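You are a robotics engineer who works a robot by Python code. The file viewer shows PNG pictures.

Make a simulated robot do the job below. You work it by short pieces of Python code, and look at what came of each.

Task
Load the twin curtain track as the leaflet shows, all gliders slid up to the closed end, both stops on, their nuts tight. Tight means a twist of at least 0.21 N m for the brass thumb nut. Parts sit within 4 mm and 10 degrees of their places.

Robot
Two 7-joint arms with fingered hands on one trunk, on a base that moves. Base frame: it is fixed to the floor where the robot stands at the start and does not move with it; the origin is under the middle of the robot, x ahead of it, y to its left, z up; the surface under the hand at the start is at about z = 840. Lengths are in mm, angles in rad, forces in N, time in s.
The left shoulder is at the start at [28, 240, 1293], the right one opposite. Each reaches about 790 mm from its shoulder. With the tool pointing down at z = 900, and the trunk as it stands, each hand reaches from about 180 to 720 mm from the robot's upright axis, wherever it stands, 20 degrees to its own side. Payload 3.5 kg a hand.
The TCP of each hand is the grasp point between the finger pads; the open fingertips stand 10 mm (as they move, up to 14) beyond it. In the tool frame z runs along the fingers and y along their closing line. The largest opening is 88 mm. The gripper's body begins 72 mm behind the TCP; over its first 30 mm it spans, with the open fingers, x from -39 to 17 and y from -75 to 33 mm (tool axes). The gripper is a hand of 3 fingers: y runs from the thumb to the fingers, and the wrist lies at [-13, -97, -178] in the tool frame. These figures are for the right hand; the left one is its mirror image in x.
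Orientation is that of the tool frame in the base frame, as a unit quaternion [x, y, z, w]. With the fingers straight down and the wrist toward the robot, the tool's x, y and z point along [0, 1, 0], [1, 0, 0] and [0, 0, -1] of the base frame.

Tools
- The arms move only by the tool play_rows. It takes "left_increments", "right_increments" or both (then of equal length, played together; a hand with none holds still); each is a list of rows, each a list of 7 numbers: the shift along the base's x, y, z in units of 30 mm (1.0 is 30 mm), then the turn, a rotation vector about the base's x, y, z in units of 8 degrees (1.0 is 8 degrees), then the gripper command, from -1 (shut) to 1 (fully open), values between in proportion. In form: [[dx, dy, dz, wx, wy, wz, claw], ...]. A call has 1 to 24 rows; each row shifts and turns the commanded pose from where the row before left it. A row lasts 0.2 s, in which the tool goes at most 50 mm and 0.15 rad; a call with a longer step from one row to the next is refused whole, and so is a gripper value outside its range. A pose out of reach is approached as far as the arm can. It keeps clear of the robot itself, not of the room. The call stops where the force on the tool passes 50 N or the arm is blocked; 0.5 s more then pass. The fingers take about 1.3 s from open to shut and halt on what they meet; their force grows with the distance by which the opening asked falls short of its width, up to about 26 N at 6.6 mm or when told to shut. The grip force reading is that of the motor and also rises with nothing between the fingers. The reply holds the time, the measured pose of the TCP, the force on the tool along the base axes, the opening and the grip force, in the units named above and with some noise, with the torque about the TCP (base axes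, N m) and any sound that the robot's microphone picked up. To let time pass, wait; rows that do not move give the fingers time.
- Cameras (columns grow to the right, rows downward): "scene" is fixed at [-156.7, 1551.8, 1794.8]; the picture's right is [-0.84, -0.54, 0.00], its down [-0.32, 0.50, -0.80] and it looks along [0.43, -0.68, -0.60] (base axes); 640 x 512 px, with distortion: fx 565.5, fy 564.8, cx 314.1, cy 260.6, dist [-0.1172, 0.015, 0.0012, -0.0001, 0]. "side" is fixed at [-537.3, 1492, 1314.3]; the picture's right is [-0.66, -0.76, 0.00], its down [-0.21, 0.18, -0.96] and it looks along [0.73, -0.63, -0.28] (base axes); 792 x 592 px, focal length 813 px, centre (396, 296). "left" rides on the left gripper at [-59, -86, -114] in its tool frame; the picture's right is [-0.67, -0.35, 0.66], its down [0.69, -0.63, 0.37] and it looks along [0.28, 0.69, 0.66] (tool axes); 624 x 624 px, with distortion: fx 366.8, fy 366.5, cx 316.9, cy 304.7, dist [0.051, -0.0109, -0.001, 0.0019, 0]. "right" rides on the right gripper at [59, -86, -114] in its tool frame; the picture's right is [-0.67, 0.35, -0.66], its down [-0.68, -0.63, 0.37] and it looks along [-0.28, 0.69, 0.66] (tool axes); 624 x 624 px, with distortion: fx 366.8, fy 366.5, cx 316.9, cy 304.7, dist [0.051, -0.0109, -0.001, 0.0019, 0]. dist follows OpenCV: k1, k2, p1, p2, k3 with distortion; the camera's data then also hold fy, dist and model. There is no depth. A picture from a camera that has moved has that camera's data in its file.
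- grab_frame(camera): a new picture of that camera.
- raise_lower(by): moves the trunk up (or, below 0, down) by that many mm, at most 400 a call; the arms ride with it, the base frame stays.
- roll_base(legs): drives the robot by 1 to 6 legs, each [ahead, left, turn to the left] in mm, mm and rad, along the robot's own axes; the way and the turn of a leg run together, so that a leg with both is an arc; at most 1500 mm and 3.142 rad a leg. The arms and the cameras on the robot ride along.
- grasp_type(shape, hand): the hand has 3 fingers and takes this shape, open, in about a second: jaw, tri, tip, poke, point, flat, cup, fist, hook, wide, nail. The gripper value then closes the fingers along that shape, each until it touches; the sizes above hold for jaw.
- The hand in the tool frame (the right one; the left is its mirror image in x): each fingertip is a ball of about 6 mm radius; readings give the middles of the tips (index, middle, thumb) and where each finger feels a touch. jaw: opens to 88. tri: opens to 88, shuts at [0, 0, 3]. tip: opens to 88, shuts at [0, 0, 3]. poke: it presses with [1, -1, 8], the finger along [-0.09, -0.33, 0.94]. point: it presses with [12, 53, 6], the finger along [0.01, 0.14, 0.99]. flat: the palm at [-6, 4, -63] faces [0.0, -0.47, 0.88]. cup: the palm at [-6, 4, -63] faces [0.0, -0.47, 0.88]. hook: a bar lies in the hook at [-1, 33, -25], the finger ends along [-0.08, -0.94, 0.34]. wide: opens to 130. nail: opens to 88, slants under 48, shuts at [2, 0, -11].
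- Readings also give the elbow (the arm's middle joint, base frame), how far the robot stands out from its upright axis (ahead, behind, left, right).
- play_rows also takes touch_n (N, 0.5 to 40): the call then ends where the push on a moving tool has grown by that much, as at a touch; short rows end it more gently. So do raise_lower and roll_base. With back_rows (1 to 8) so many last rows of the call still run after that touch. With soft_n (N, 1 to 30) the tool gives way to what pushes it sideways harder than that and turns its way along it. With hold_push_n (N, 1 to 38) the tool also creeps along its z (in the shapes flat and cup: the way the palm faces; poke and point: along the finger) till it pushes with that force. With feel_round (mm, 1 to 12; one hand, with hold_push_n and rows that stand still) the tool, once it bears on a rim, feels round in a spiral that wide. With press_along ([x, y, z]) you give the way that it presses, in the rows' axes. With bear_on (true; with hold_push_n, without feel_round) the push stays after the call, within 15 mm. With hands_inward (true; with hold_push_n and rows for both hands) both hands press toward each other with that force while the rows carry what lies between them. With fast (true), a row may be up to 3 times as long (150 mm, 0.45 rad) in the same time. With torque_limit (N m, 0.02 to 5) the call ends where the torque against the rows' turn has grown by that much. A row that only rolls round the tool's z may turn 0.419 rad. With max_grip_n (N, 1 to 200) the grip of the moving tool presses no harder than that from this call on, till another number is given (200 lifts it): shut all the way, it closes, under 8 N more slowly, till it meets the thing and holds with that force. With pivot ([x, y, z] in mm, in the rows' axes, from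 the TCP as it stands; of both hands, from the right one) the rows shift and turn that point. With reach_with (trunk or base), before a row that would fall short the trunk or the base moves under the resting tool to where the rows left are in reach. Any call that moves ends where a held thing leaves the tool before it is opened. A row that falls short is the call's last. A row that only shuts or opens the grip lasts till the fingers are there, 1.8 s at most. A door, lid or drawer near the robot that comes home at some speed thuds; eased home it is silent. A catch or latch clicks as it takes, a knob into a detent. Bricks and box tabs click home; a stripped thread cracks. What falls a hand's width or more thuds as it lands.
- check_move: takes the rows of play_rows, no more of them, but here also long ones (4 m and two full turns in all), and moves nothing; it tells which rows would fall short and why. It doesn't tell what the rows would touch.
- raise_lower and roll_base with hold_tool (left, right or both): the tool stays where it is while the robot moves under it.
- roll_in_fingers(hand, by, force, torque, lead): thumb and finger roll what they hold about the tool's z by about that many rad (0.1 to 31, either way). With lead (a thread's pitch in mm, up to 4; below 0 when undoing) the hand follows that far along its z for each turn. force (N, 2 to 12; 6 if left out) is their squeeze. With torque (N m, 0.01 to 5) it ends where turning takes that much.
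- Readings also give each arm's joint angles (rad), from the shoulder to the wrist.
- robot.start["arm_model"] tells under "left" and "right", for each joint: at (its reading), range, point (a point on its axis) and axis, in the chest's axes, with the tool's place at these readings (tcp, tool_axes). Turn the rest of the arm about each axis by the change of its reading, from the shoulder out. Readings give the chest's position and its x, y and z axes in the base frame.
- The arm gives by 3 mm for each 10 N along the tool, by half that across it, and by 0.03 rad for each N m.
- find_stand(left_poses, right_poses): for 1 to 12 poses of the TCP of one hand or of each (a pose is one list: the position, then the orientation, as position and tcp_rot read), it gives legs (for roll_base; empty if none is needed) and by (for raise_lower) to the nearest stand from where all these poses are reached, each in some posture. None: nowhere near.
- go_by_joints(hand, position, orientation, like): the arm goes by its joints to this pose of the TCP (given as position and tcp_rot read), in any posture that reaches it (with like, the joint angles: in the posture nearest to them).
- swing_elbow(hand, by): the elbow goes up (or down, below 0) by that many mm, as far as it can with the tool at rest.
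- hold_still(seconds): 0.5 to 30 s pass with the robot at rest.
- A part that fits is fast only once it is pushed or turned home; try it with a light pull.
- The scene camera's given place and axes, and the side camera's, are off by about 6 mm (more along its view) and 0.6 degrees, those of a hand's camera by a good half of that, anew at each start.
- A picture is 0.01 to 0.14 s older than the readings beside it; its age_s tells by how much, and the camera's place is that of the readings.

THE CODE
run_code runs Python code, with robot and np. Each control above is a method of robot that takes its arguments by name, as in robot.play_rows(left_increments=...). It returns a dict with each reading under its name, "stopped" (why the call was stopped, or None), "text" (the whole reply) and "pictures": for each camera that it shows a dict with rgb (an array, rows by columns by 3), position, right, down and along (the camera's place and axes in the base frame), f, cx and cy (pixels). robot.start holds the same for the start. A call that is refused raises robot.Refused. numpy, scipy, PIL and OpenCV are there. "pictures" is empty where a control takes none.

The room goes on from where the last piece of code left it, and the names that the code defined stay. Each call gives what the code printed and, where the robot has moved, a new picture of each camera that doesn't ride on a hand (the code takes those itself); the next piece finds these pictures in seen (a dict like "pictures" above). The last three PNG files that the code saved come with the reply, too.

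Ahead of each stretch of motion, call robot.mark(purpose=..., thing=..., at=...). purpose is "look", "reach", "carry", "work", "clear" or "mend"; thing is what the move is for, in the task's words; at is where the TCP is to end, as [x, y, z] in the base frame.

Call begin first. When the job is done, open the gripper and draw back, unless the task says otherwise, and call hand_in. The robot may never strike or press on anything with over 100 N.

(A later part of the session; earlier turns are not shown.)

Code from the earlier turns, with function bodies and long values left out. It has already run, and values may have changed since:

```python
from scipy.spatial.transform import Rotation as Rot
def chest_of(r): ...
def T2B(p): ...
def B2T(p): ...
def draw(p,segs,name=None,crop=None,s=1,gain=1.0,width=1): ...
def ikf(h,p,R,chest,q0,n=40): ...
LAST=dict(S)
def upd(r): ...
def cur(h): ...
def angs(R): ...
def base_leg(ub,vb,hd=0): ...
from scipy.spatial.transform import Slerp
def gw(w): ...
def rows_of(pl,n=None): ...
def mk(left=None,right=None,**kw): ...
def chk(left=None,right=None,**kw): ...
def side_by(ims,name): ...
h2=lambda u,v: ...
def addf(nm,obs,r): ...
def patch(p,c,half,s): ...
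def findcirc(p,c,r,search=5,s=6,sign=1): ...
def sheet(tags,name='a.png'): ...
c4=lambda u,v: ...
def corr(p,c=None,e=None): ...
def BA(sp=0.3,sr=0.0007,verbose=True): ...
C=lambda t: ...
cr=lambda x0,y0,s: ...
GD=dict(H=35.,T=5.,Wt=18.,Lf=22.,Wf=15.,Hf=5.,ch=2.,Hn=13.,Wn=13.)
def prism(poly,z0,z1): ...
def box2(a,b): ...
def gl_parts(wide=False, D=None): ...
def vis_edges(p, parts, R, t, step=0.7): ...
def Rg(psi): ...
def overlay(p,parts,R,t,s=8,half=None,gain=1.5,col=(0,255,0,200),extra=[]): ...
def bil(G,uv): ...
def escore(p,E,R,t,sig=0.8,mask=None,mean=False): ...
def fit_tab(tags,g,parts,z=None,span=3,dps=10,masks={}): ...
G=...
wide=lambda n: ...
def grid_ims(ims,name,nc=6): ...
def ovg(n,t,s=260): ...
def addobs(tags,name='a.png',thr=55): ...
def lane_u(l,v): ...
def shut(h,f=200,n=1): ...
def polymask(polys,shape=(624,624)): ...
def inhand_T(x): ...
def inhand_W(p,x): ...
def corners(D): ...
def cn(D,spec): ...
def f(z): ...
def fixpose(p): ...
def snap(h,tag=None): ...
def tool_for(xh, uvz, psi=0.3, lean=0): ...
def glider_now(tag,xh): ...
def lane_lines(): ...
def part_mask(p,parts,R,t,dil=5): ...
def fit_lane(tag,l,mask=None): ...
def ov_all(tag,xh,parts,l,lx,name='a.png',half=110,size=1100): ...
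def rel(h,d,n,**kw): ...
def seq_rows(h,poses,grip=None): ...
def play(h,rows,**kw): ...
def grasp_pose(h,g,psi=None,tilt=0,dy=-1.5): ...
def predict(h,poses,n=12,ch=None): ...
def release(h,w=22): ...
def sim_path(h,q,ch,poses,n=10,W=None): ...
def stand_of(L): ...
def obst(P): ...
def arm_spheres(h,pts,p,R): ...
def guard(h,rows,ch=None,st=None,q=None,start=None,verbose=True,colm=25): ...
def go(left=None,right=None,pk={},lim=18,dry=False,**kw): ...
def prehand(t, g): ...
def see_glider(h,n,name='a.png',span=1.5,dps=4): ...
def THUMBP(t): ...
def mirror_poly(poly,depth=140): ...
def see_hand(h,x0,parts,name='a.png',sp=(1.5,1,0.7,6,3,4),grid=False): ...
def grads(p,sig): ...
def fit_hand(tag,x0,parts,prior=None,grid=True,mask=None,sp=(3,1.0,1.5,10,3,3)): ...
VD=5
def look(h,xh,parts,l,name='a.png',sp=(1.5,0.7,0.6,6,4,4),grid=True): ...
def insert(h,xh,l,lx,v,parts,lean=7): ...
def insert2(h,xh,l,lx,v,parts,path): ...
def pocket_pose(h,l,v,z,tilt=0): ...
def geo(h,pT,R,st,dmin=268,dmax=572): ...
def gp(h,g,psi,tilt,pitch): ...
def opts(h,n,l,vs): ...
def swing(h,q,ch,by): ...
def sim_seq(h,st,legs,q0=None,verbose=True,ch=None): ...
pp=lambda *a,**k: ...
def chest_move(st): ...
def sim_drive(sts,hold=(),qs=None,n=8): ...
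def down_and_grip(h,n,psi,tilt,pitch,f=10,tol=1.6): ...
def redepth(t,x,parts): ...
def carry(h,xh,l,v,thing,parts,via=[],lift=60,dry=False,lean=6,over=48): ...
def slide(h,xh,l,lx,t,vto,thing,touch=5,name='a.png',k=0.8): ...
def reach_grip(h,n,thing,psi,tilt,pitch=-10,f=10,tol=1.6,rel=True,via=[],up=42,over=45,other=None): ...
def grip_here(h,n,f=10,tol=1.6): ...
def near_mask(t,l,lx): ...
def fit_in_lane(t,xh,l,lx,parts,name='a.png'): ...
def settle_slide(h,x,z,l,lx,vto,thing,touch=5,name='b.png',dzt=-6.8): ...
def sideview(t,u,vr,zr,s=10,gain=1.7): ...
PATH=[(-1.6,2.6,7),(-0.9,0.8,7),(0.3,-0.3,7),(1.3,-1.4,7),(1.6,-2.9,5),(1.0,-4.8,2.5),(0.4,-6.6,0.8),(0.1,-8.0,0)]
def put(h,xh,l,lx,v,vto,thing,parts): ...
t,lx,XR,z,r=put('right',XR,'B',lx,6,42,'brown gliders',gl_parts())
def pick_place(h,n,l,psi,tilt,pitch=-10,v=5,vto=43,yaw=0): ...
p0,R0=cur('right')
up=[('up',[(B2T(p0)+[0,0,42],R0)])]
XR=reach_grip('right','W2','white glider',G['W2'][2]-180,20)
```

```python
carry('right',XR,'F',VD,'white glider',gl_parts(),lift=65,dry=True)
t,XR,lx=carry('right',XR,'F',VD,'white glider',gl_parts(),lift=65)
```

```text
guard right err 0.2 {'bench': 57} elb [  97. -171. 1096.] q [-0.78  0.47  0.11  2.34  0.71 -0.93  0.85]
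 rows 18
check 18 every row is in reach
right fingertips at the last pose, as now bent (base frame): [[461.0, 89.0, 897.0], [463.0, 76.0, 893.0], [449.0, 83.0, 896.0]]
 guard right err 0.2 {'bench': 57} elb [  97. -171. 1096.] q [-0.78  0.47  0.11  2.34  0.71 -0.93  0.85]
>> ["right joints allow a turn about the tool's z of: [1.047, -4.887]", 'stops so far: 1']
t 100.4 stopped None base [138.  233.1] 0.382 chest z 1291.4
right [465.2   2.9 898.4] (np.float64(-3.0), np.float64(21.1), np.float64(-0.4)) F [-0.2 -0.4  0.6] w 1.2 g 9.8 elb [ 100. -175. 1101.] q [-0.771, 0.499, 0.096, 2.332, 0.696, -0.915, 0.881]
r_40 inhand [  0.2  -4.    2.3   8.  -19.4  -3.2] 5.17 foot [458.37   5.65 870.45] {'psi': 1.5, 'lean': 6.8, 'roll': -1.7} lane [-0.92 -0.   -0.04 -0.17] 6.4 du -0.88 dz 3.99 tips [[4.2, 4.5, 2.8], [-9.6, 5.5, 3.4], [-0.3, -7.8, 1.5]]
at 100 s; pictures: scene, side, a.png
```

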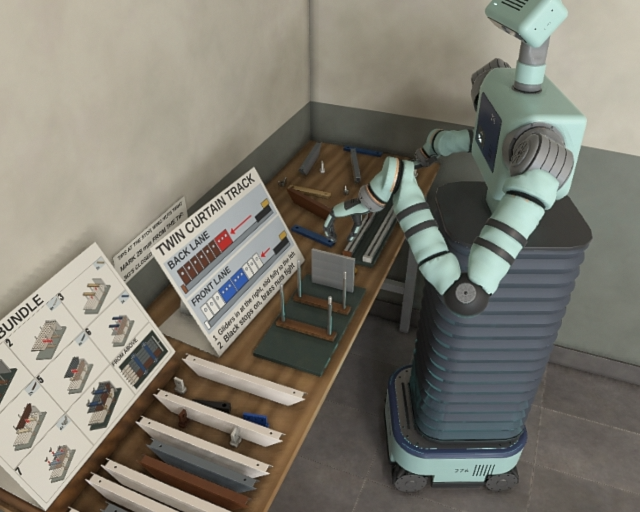

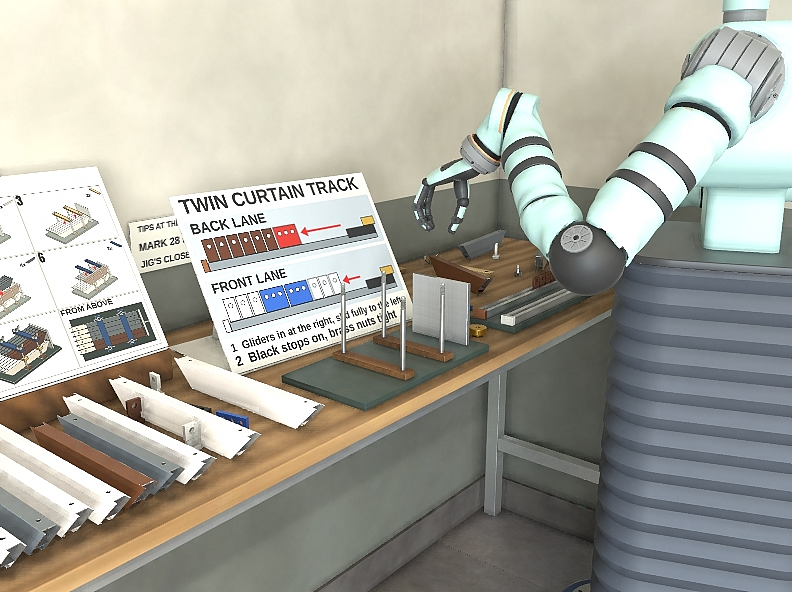

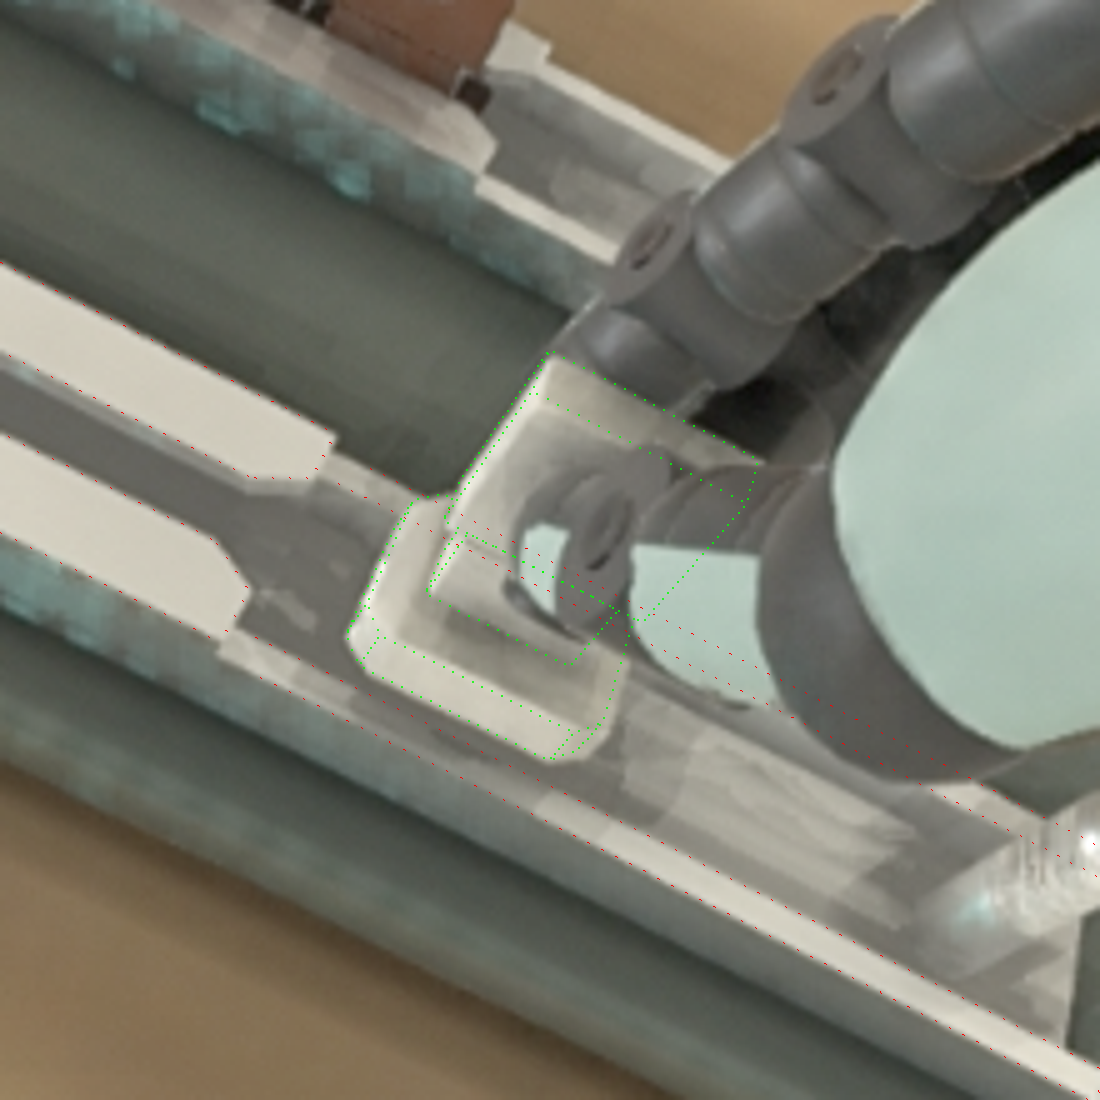

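```python
t,lx,XR,z,r=put('right',XR,'F',lx,6,42,'white gliders',gl_parts())
```

```text
>> ['stops so far: 1']
t 102.4 stopped None base [138.  233.1] 0.382 chest z 1291.4
right [463.5   4.7 885.9] (np.float64(-4.1), np.float64(19.8), np.float64(-7.3)) F [ 0.4  0.9 -0.6] w 1.4 g 10.2 elb [  76. -149. 1094.] q [-0.819, 0.396, 0.058, 2.299, 0.506, -0.721, 0.775]
r_41 foot [458.02   6.25 858.25] {'psi': 0.4, 'lean': -0.0, 'roll': -0.1} lane [-1.94  0.46 -0.85 -0.14] du -0.21 dz -7.40
in lane: du 0.1 v 6.4 dz -5.7 yaw -0.5 lean -2.9 roll -0.4 score 4.98 inhand [  1.2  -4.9   0.8   5.  -19.1  -3. ]
>> ['stops so far: 1']
t 104.4 stopped None base [138.  233.1] 0.382 chest z 1291.4
right [464.1  40.3 884.6] (np.float64(-4.5), np.float64(19.4), np.float64(-4.2)) F [ 0.9 -0.3  0.8] w 1.6 g 10.1 elb [  81. -122. 1072.] q [-0.742, 0.3, -0.005, 2.334, 0.456, -0.916, 0.845]
r_42 (array([458.54,  42.9 , 858.59]), {'psi': -0.5, 'lean': 0.3, 'roll': -0.1})
at 104 s; pictures: scene, side, a.png, b.png
```

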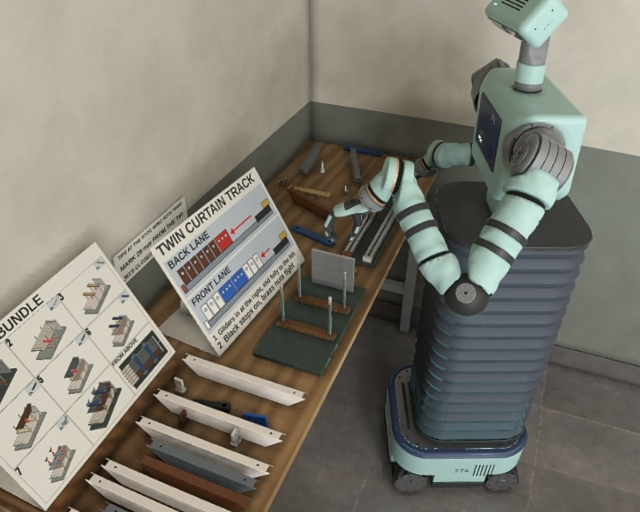

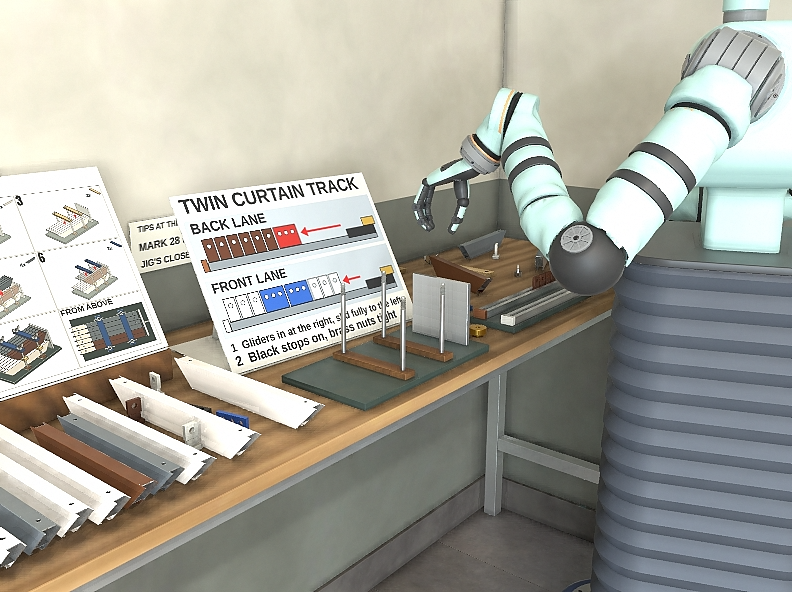

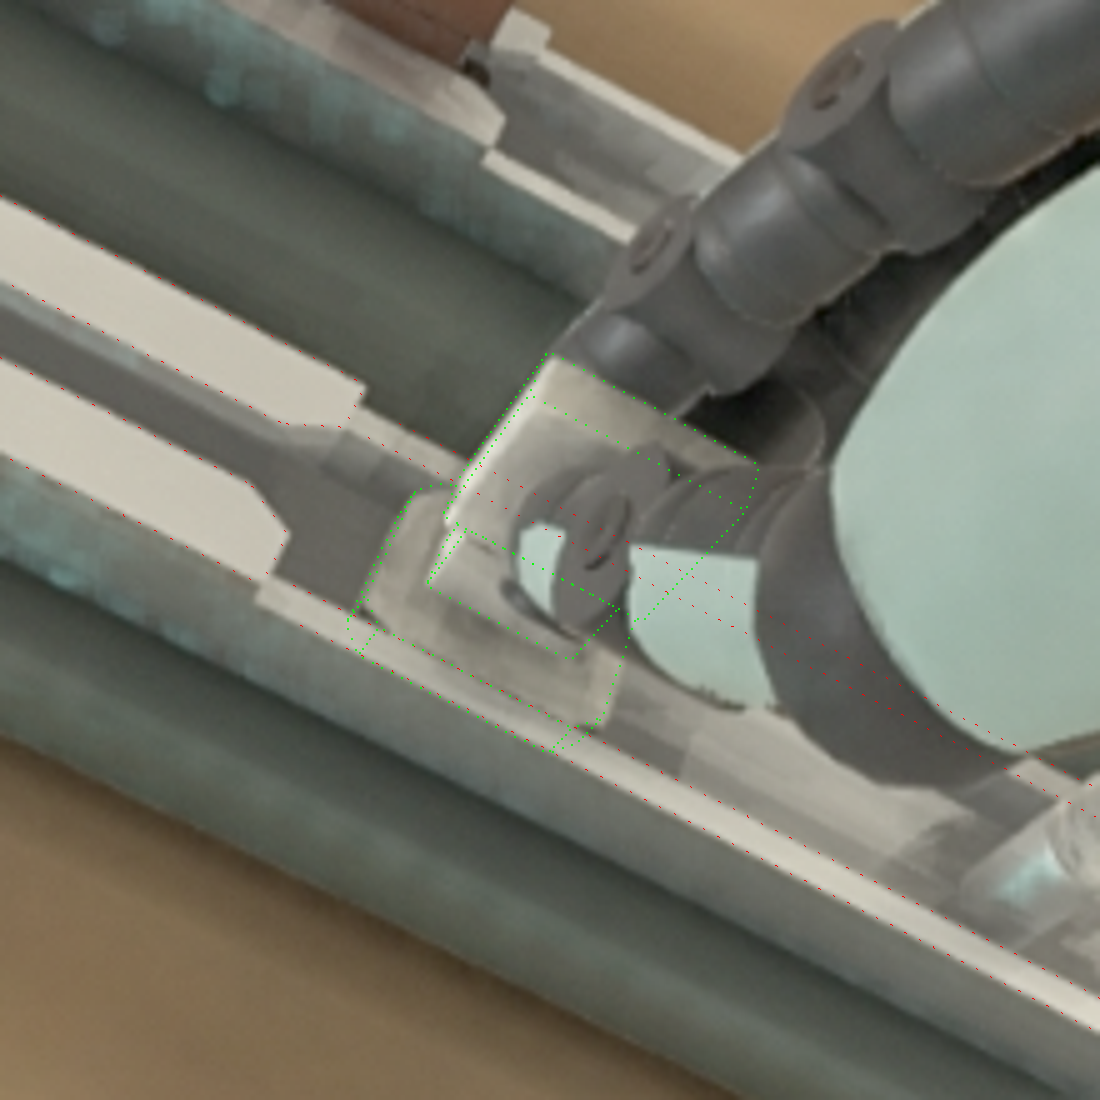

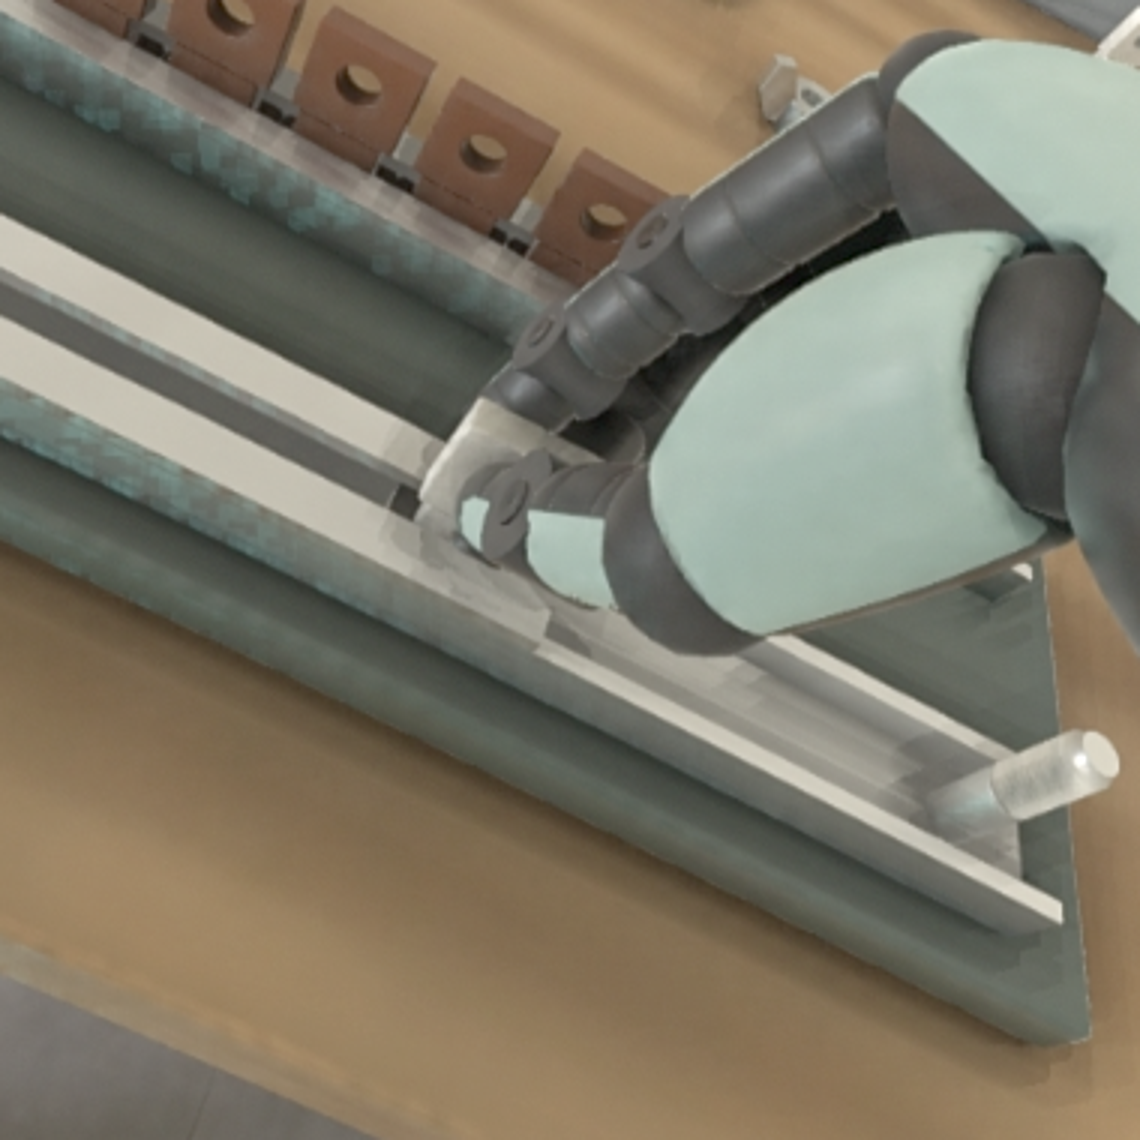

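```python
XR=reach_grip('right','W1','white glider',G['W1'][2],14,up=40)
carry('right',XR,'F',VD,'white glider',gl_parts(),lift=65,dry=True)
```

```text
released 20.1 105.8
 guard right err 0.1 {'wall': 76, 'bench': 43} elb [ 441. -138. 1123.] q [ 0.4   0.85  0.07  0.58  1.97 -1.07 -0.76]
>> ["right joints allow a turn about the tool's z of: [0.349, -0.175]", 'stops so far: 1']
t 109.6 stopped None base [138.  233.1] 0.382 chest z 1291.2
right [ 785.5 -126.5  869.8] (np.float64(23.5), np.float64(14.3), np.float64(-9.8)) F [ 0.7 -0.  -0.1] w 24.8 g 0.1 elb [ 433. -144. 1122.] q [0.354, 0.857, 0.065, 0.648, 1.967, -1.049, -0.723]
r_43 W1 [ 785.  -129.1   27.7] 6.05 in tool [ -2.8  -1.5   2.7  10.3 -13.9  -2.9]
['right_fingertips: [[6.7, 3.8, 4.9], [-9.0, 6.0, 3.1], [-1.6, -7.7, 2.4]]', "right joints allow a turn about the tool's z of: [0.349, -0.175]", 'stops so far: 1']
t 111.3 stopped None base [138.  233.1] 0.382 chest z 1291.2
right [ 785.8 -128.5  870.7] (np.float64(23.5), np.float64(14.3), np.float64(-9.8)) F [-0.9  0.1  0.4] w 1.1 g 7.0 elb [ 435. -144. 1119.] q [0.351, 0.857, 0.065, 0.653, 1.967, -1.049, -0.717]
r_44 inhand [ -1.6  -3.6   1.7   7.4 -14.1  -9.4] 5.22 (array([ 783.88, -129.19,  843.69]), {'psi': 33.7, 'lean': -3.5, 'roll': -1.1}) tips [[6.7, 3.8, 4.9], [-9.0, 6.0, 3.1], [-1.6, -7.7, 2.4]] touch [[5.8, 0.1, 2.8], [-8.7, 1.6, 1.9], [0.1, -5.7, 2.5]]
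depth cues [ 1.4 -1.3] -> [ -1.6  -3.7   1.7   7.4 -14.1  -9.5] 5.26
 guard right err 9.4 {'wall': 52, 'bench': 62} elb [ 140. -211. 1111.] q [-0.71  0.68 -0.1   2.41  0.35 -1.14  1.45]
 rows 14
check 14 every row is in reach
right fingertips at the last pose, as now bent (base frame): [[462.0, 92.0, 895.0], [464.0, 77.0, 892.0], [450.0, 85.0, 895.0]]
at 111 s; pictures: scene, side, a.png, b.png
```

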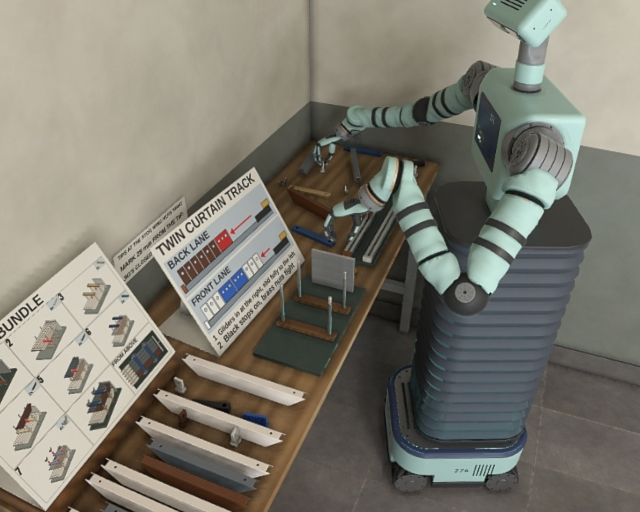

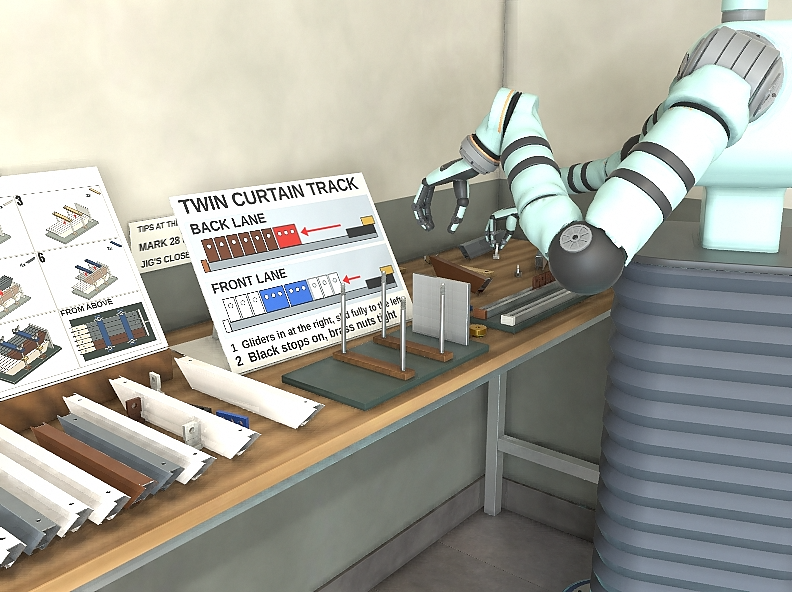

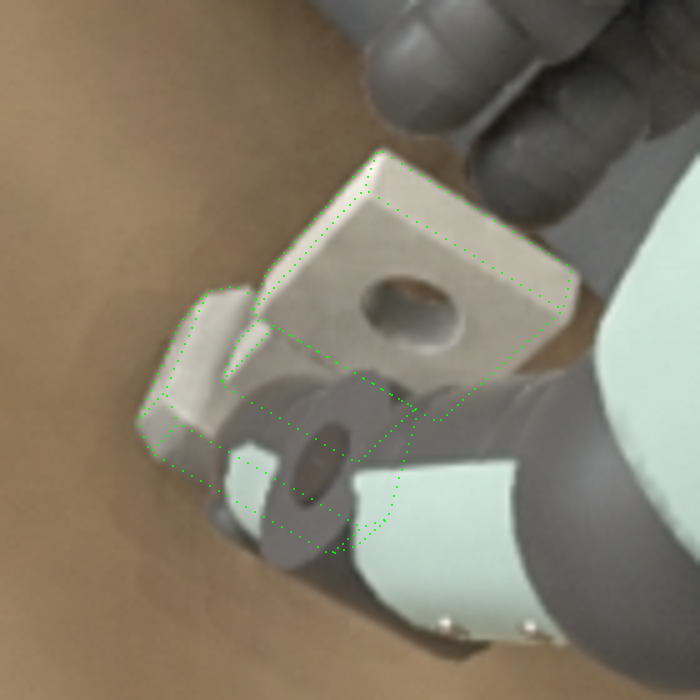

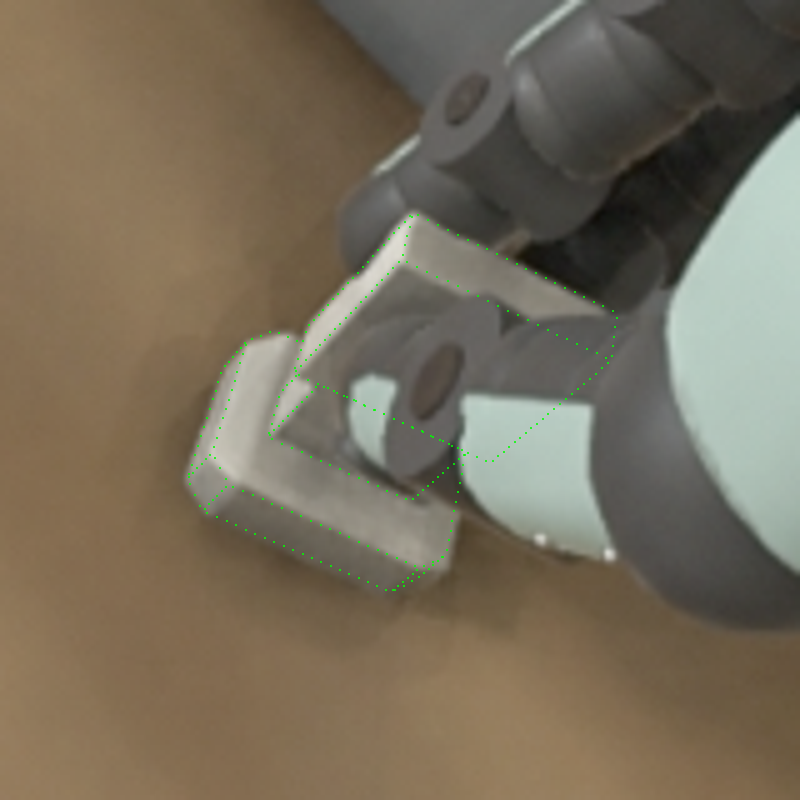

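```python
p1,R1=tool_for(XR,[lane_u('F',42),42,858.5]); q=ikf('right',T2B(p1),R1,chest_of(LAST),[-0.71,0.68,-0.1,2.41,0.35,-1.14,1.45]); print(q[0].round(2),q[1])
Rm=tool_for(XR,[460,5,871],lean=6)[1]
t,XR,lx=carry('right',XR,'F',VD,'white glider',gl_parts(),lift=65,via=[([530,-12,940],Rm)],over=20)
```

```text
[-0.69  0.53 -0.23  2.37  0.06 -1.07  1.44] 0.2793448032533102
 guard right err 0.2 {'wall': 56, 'bench': 61} elb [ 124. -193. 1099.] q [-0.72  0.59 -0.06  2.41  0.38 -1.14  1.34]
>> ["right joints allow a turn about the tool's z of: [0.873, -5.061]", 'stops so far: 1']
t 115.4 stopped None base [138.  233.1] 0.382 chest z 1290.8
right [466.5   5.2 898.3] (np.float64(-9.8), np.float64(13.5), np.float64(-0.2)) F [-0.2  0.4 -0.5] w 0.0 g 4.3 elb [ 121. -188. 1101.] q [-0.723, 0.579, -0.049, 2.4, 0.391, -1.134, 1.307]
r_45 inhand [ 0.1 -4.3  1.9 12.3 -9.5 -9.4] 4.62 foot [457.58  10.3  870.44] {'psi': 1.5, 'lean': 10.5, 'roll': -4.6} lane [-0.7   2.25 -0.3  -0.12] 5.9 du -1.86 dz 4.24 tips [[5.6, 1.1, 2.9], [-9.6, 4.8, 3.5], [-0.3, -9.3, 1.9]]
at 115 s; pictures: scene, side, a.png
```

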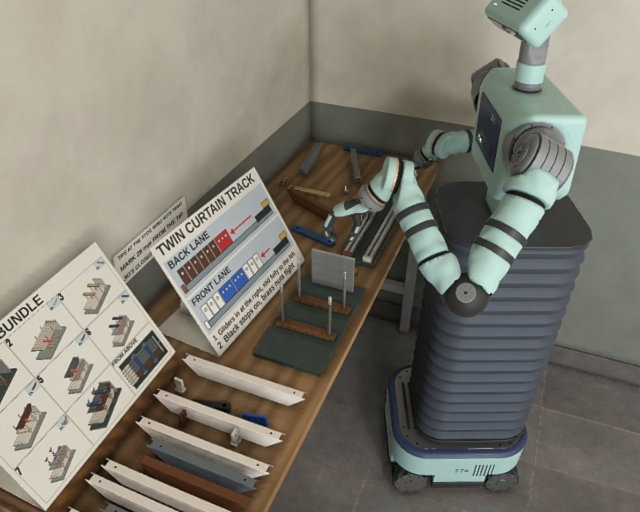

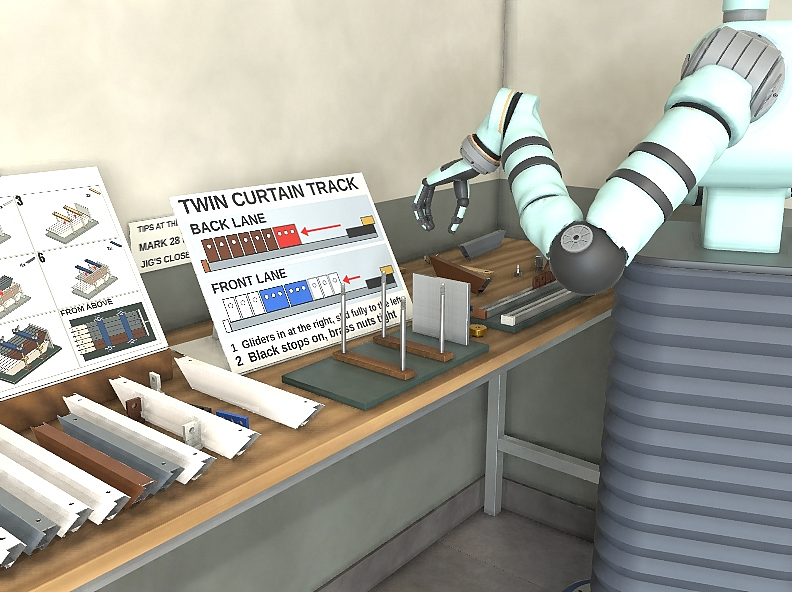

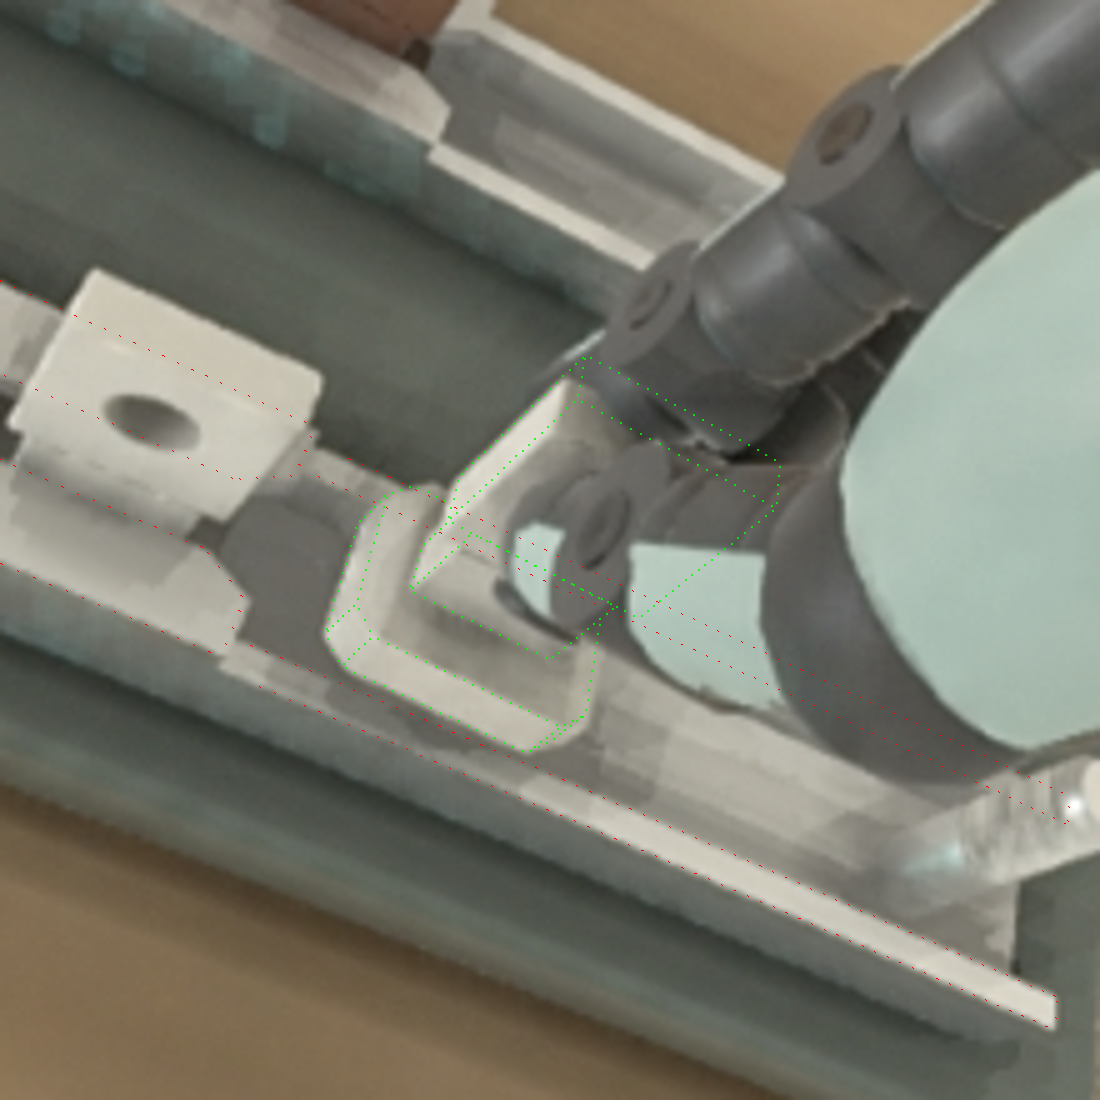

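```python
import inspect
print(t,XR,lx)
print(cur('right'))
```

```text
r_45 [ 0.14517191 -4.26971657  1.94633682 12.28241305 -9.484742   -9.4307092 ] [-0.70433935  2.25045854 -0.30449037 -0.12020446]
(array([458.40615083,  86.59189486, 898.16285562]), array([[-0.00215599,  0.99998856,  0.00426883],
       [ 0.97253956,  0.00110329,  0.23273501],
       [ 0.23272764,  0.00465338, -0.97253082]]))
at 115 s; pictures: none, as the robot has not moved
```

```python
t,lx,XR,z,r=put('right',XR,'F',lx,7,42,'white gliders',gl_parts())
print(z, r['stopped'] if r else None)
```

```text
>> ['stops so far: 1']
t 117.5 stopped None base [138.  233.1] 0.382 chest z 1290.9
right [462.9   4.7 887.2] (np.float64(-10.2), np.float64(10.6), np.float64(-11.4)) F [0.6 0.2 0.2] w 0.0 g 9.9 elb [  82. -155. 1096.] q [-0.799, 0.438, -0.124, 2.351, -0.049, -0.895, 1.285]
r_46 foot [457.34   6.45 860.31] {'psi': 0.3, 'lean': -0.1, 'roll': -0.1} lane [-2.19  1.23 -0.29 -0.23] du -0.63 dz -5.90
in lane: du -0.1 v 3.9 dz -4.3 yaw 0.8 lean -6.7 roll 4.8 score 4.26 inhand [  0.9  -6.5   0.2   5.4 -13.6 -11.5]
NOT DOWN / ODD
[-0.07706121  5.15171644 -4.26993693  0.79777029 -6.65425504  4.75225595] None
at 117 s; pictures: scene, side, a.png
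```

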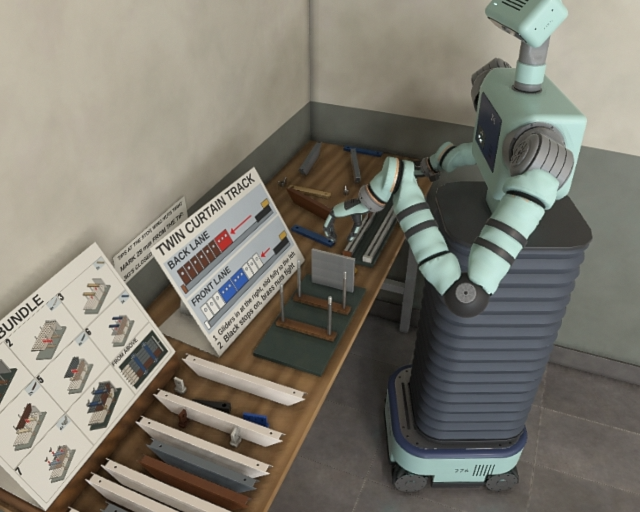

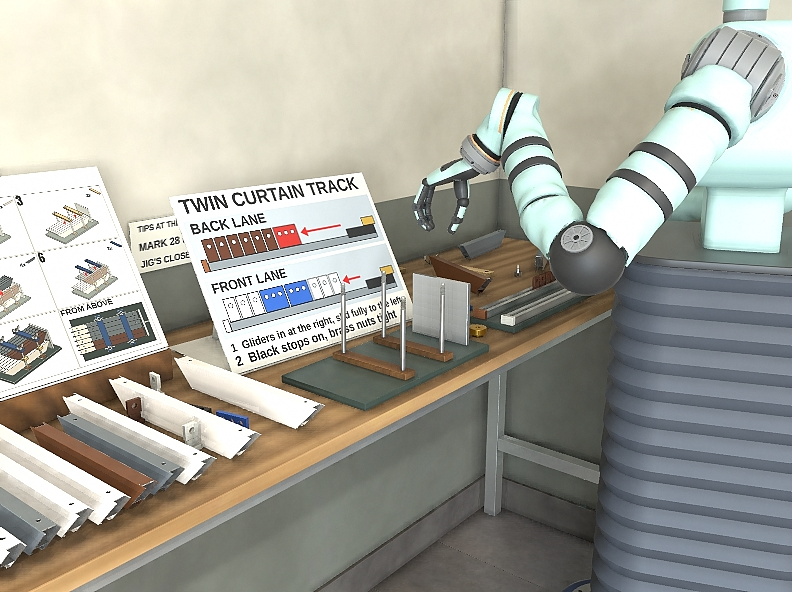

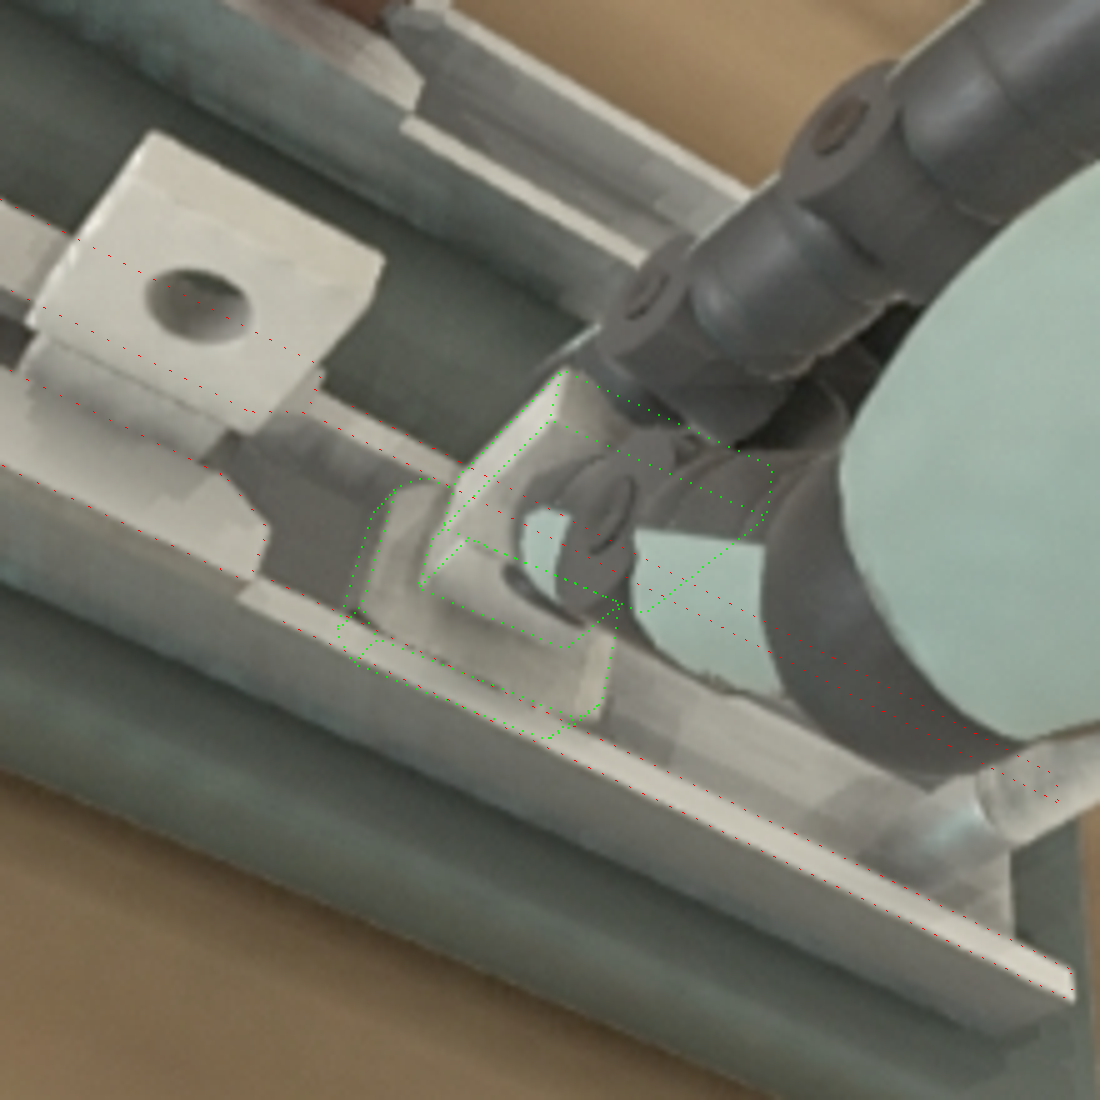

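```python
print(PATH, GD)
draw(C(t),[],'b.png',(200,280,420,500),5,1.3)
print(LAST['text'])
```

```text
[(-1.6, 2.6, 7), (-0.9, 0.8, 7), (0.3, -0.3, 7), (1.3, -1.4, 7), (1.6, -2.9, 5), (1.0, -4.8, 2.5), (0.4, -6.6, 0.8), (0.1, -8.0, 0)] {'H': 35.36684044135284, 'T': 4.634776831642694, 'Wt': 19.077251377510972, 'Lf': 23.01381153940702, 'Wf': 15.908537908556392, 'Hf': 5.540286739206832, 'ch': 2.162588934402069, 'Hn': 15.88256211317223, 'Wn': 14.365999842101774}
time_s: 117.5
left_position: [364.7, 618.7, 1064.2]
left_tcp_rot: [0.512, 0.858, 0.036, 0.02]
left_ft_force: [0.8, 0.4, -0.7]
left_wrist_torque: [0.0, 0.01, 0.02]
left_width: 21.8
left_grasp_force: 0.0
left_shape: jaw
left_fingertips: [[-5.4, 17.5, 3.8], [8.5, 16.8, 2.7], [-0.5, -17.7, 2.3]]
left_joint angles: [0.478, 0.63, -0.45, 2.297, 1.114, -2.143, 1.538]
left_elbow: [40.3, 680.7, 1080.3]
right_position: [455.3, 83.9, 887.2]
right_tcp_rot: [0.696, 0.705, 0.135, 0.005]
right_ft_force: [0.6, 0.3, 0.2]
right_wrist_torque: [0.05, -0.03, 0.03]
right_width: 0.0
right_grasp_force: 9.9
right_shape: jaw
right_fingertips: [[4.1, 1.3, 3.0], [-9.7, 4.9, 2.1], [0.2, -8.9, 1.6]]
right_touch: [[4.2, -1.2, 1.2], [-10.3, 1.5, 2.2], [0.4, -6.4, 1.2]]
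right_joint angles: [-0.799, 0.438, -0.124, 2.351, -0.049, -0.895, 1.285]
right_elbow: [107.2, -138.9, 1095.9]
right joints allow a turn about the tool's z of: [0.524, -4.887]
trunk travel left (down, up): [-366.0, 89.0]
robot x, y, heading: [96.1, 253.3, 0.554]
stands out: [467.0, 264.0, 468.0, 405.0]
chest position: [77.0, 241.7, 1290.9]
chest axes: [[0.8518, 0.5233, -0.0223], [-0.5235, 0.852, 0.0001], [0.0191, 0.0116, 0.9998]]
stops so far: 1
at 117 s; pictures: b.png
```

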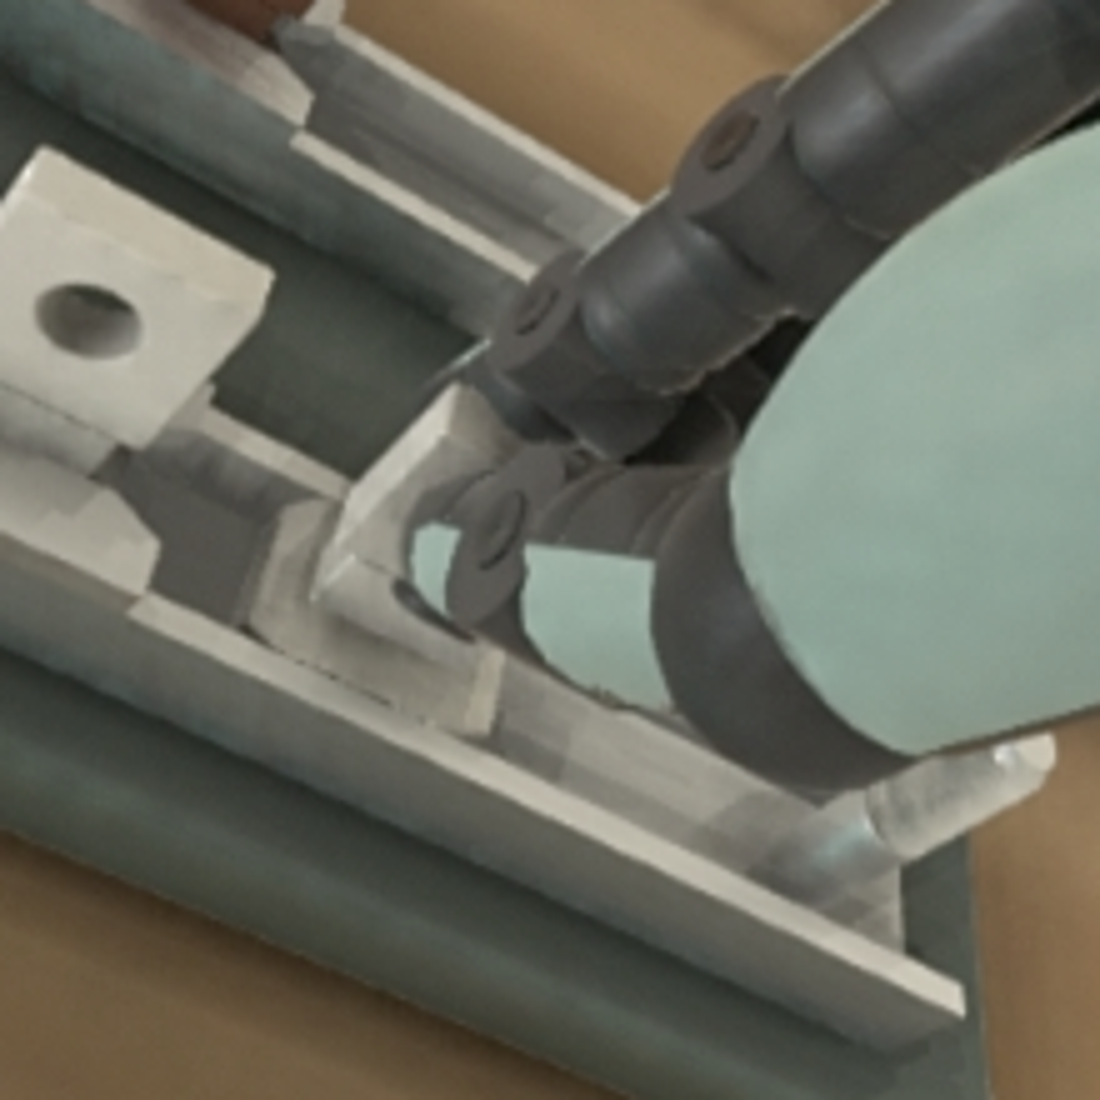

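```python
def settle(h,x,z,l,lx,parts,dzt=-8.3):
    v0=z[1]; n0=int(np.clip(np.ceil(max(abs(z[5]),abs(z[4]),abs(z[2]-dzt)*2)/3),1,4)); p0,R0=cur(h)
    pe,Re=tool_for(x,[lane_u(l,v0+1)+lx[0],v0+1,866.5+lx[2]+dzt],psi=0.3+lx[3]+z[3])
    sl=Slerp([0,1],Rot.from_matrix([R0,Re])); ps=[(B2T(p0)+(pe-B2T(p0))*s,sl(s).as_matrix()) for s in np.linspace(0,1,n0+1)[1:]]
    print('to',pe.round(1),angs(Re))
    r=play(h,seq_rows(h,ps),touch_n=4); t=snap(h)
    lx2,s2=fit_lane(t,l,part_mask(C(t),parts,*inhand_W(C(t),x))); print(t,lx2.round(2))
    x,z=fit_in_lane(t,x,l,lx2,parts,'a.png'); return t,lx2,x,z,r
t,lx,XR,z,r=settle('right',XR,z,'F',lx,gl_parts())
```

```text
to [464.2   4.  884.7] (np.float64(-11.2), np.float64(14.0), np.float64(-4.0))
>> ['stops so far: 1']
t 118.8 stopped stopped in row 3 (right hand): the force on the tool changed by as much as was asked; the commanded pose now lies on the row's line, as far along as the tool got base [138.  233.1] 0.382 chest z 1290.9
right [464.2   2.8 884.4] (np.float64(-10.9), np.float64(12.9), np.float64(-5.9)) F [ 1.2 -1.   2.4] w 0.0 g 10.1 elb [ 100. -171. 1098.] q [-0.764, 0.499, -0.094, 2.351, 0.145, -0.976, 1.297]
r_47 [-1.67  0.88 -0.58 -0.09]
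in lane: du -0.1 v 5.0 dz -5.8 yaw -1.0 lean -4.4 roll 0.7 score 4.14 inhand [  1.2  -7.7  -1.7   2.7 -12.7 -10. ]
at 119 s; pictures: scene, side, a.png
```

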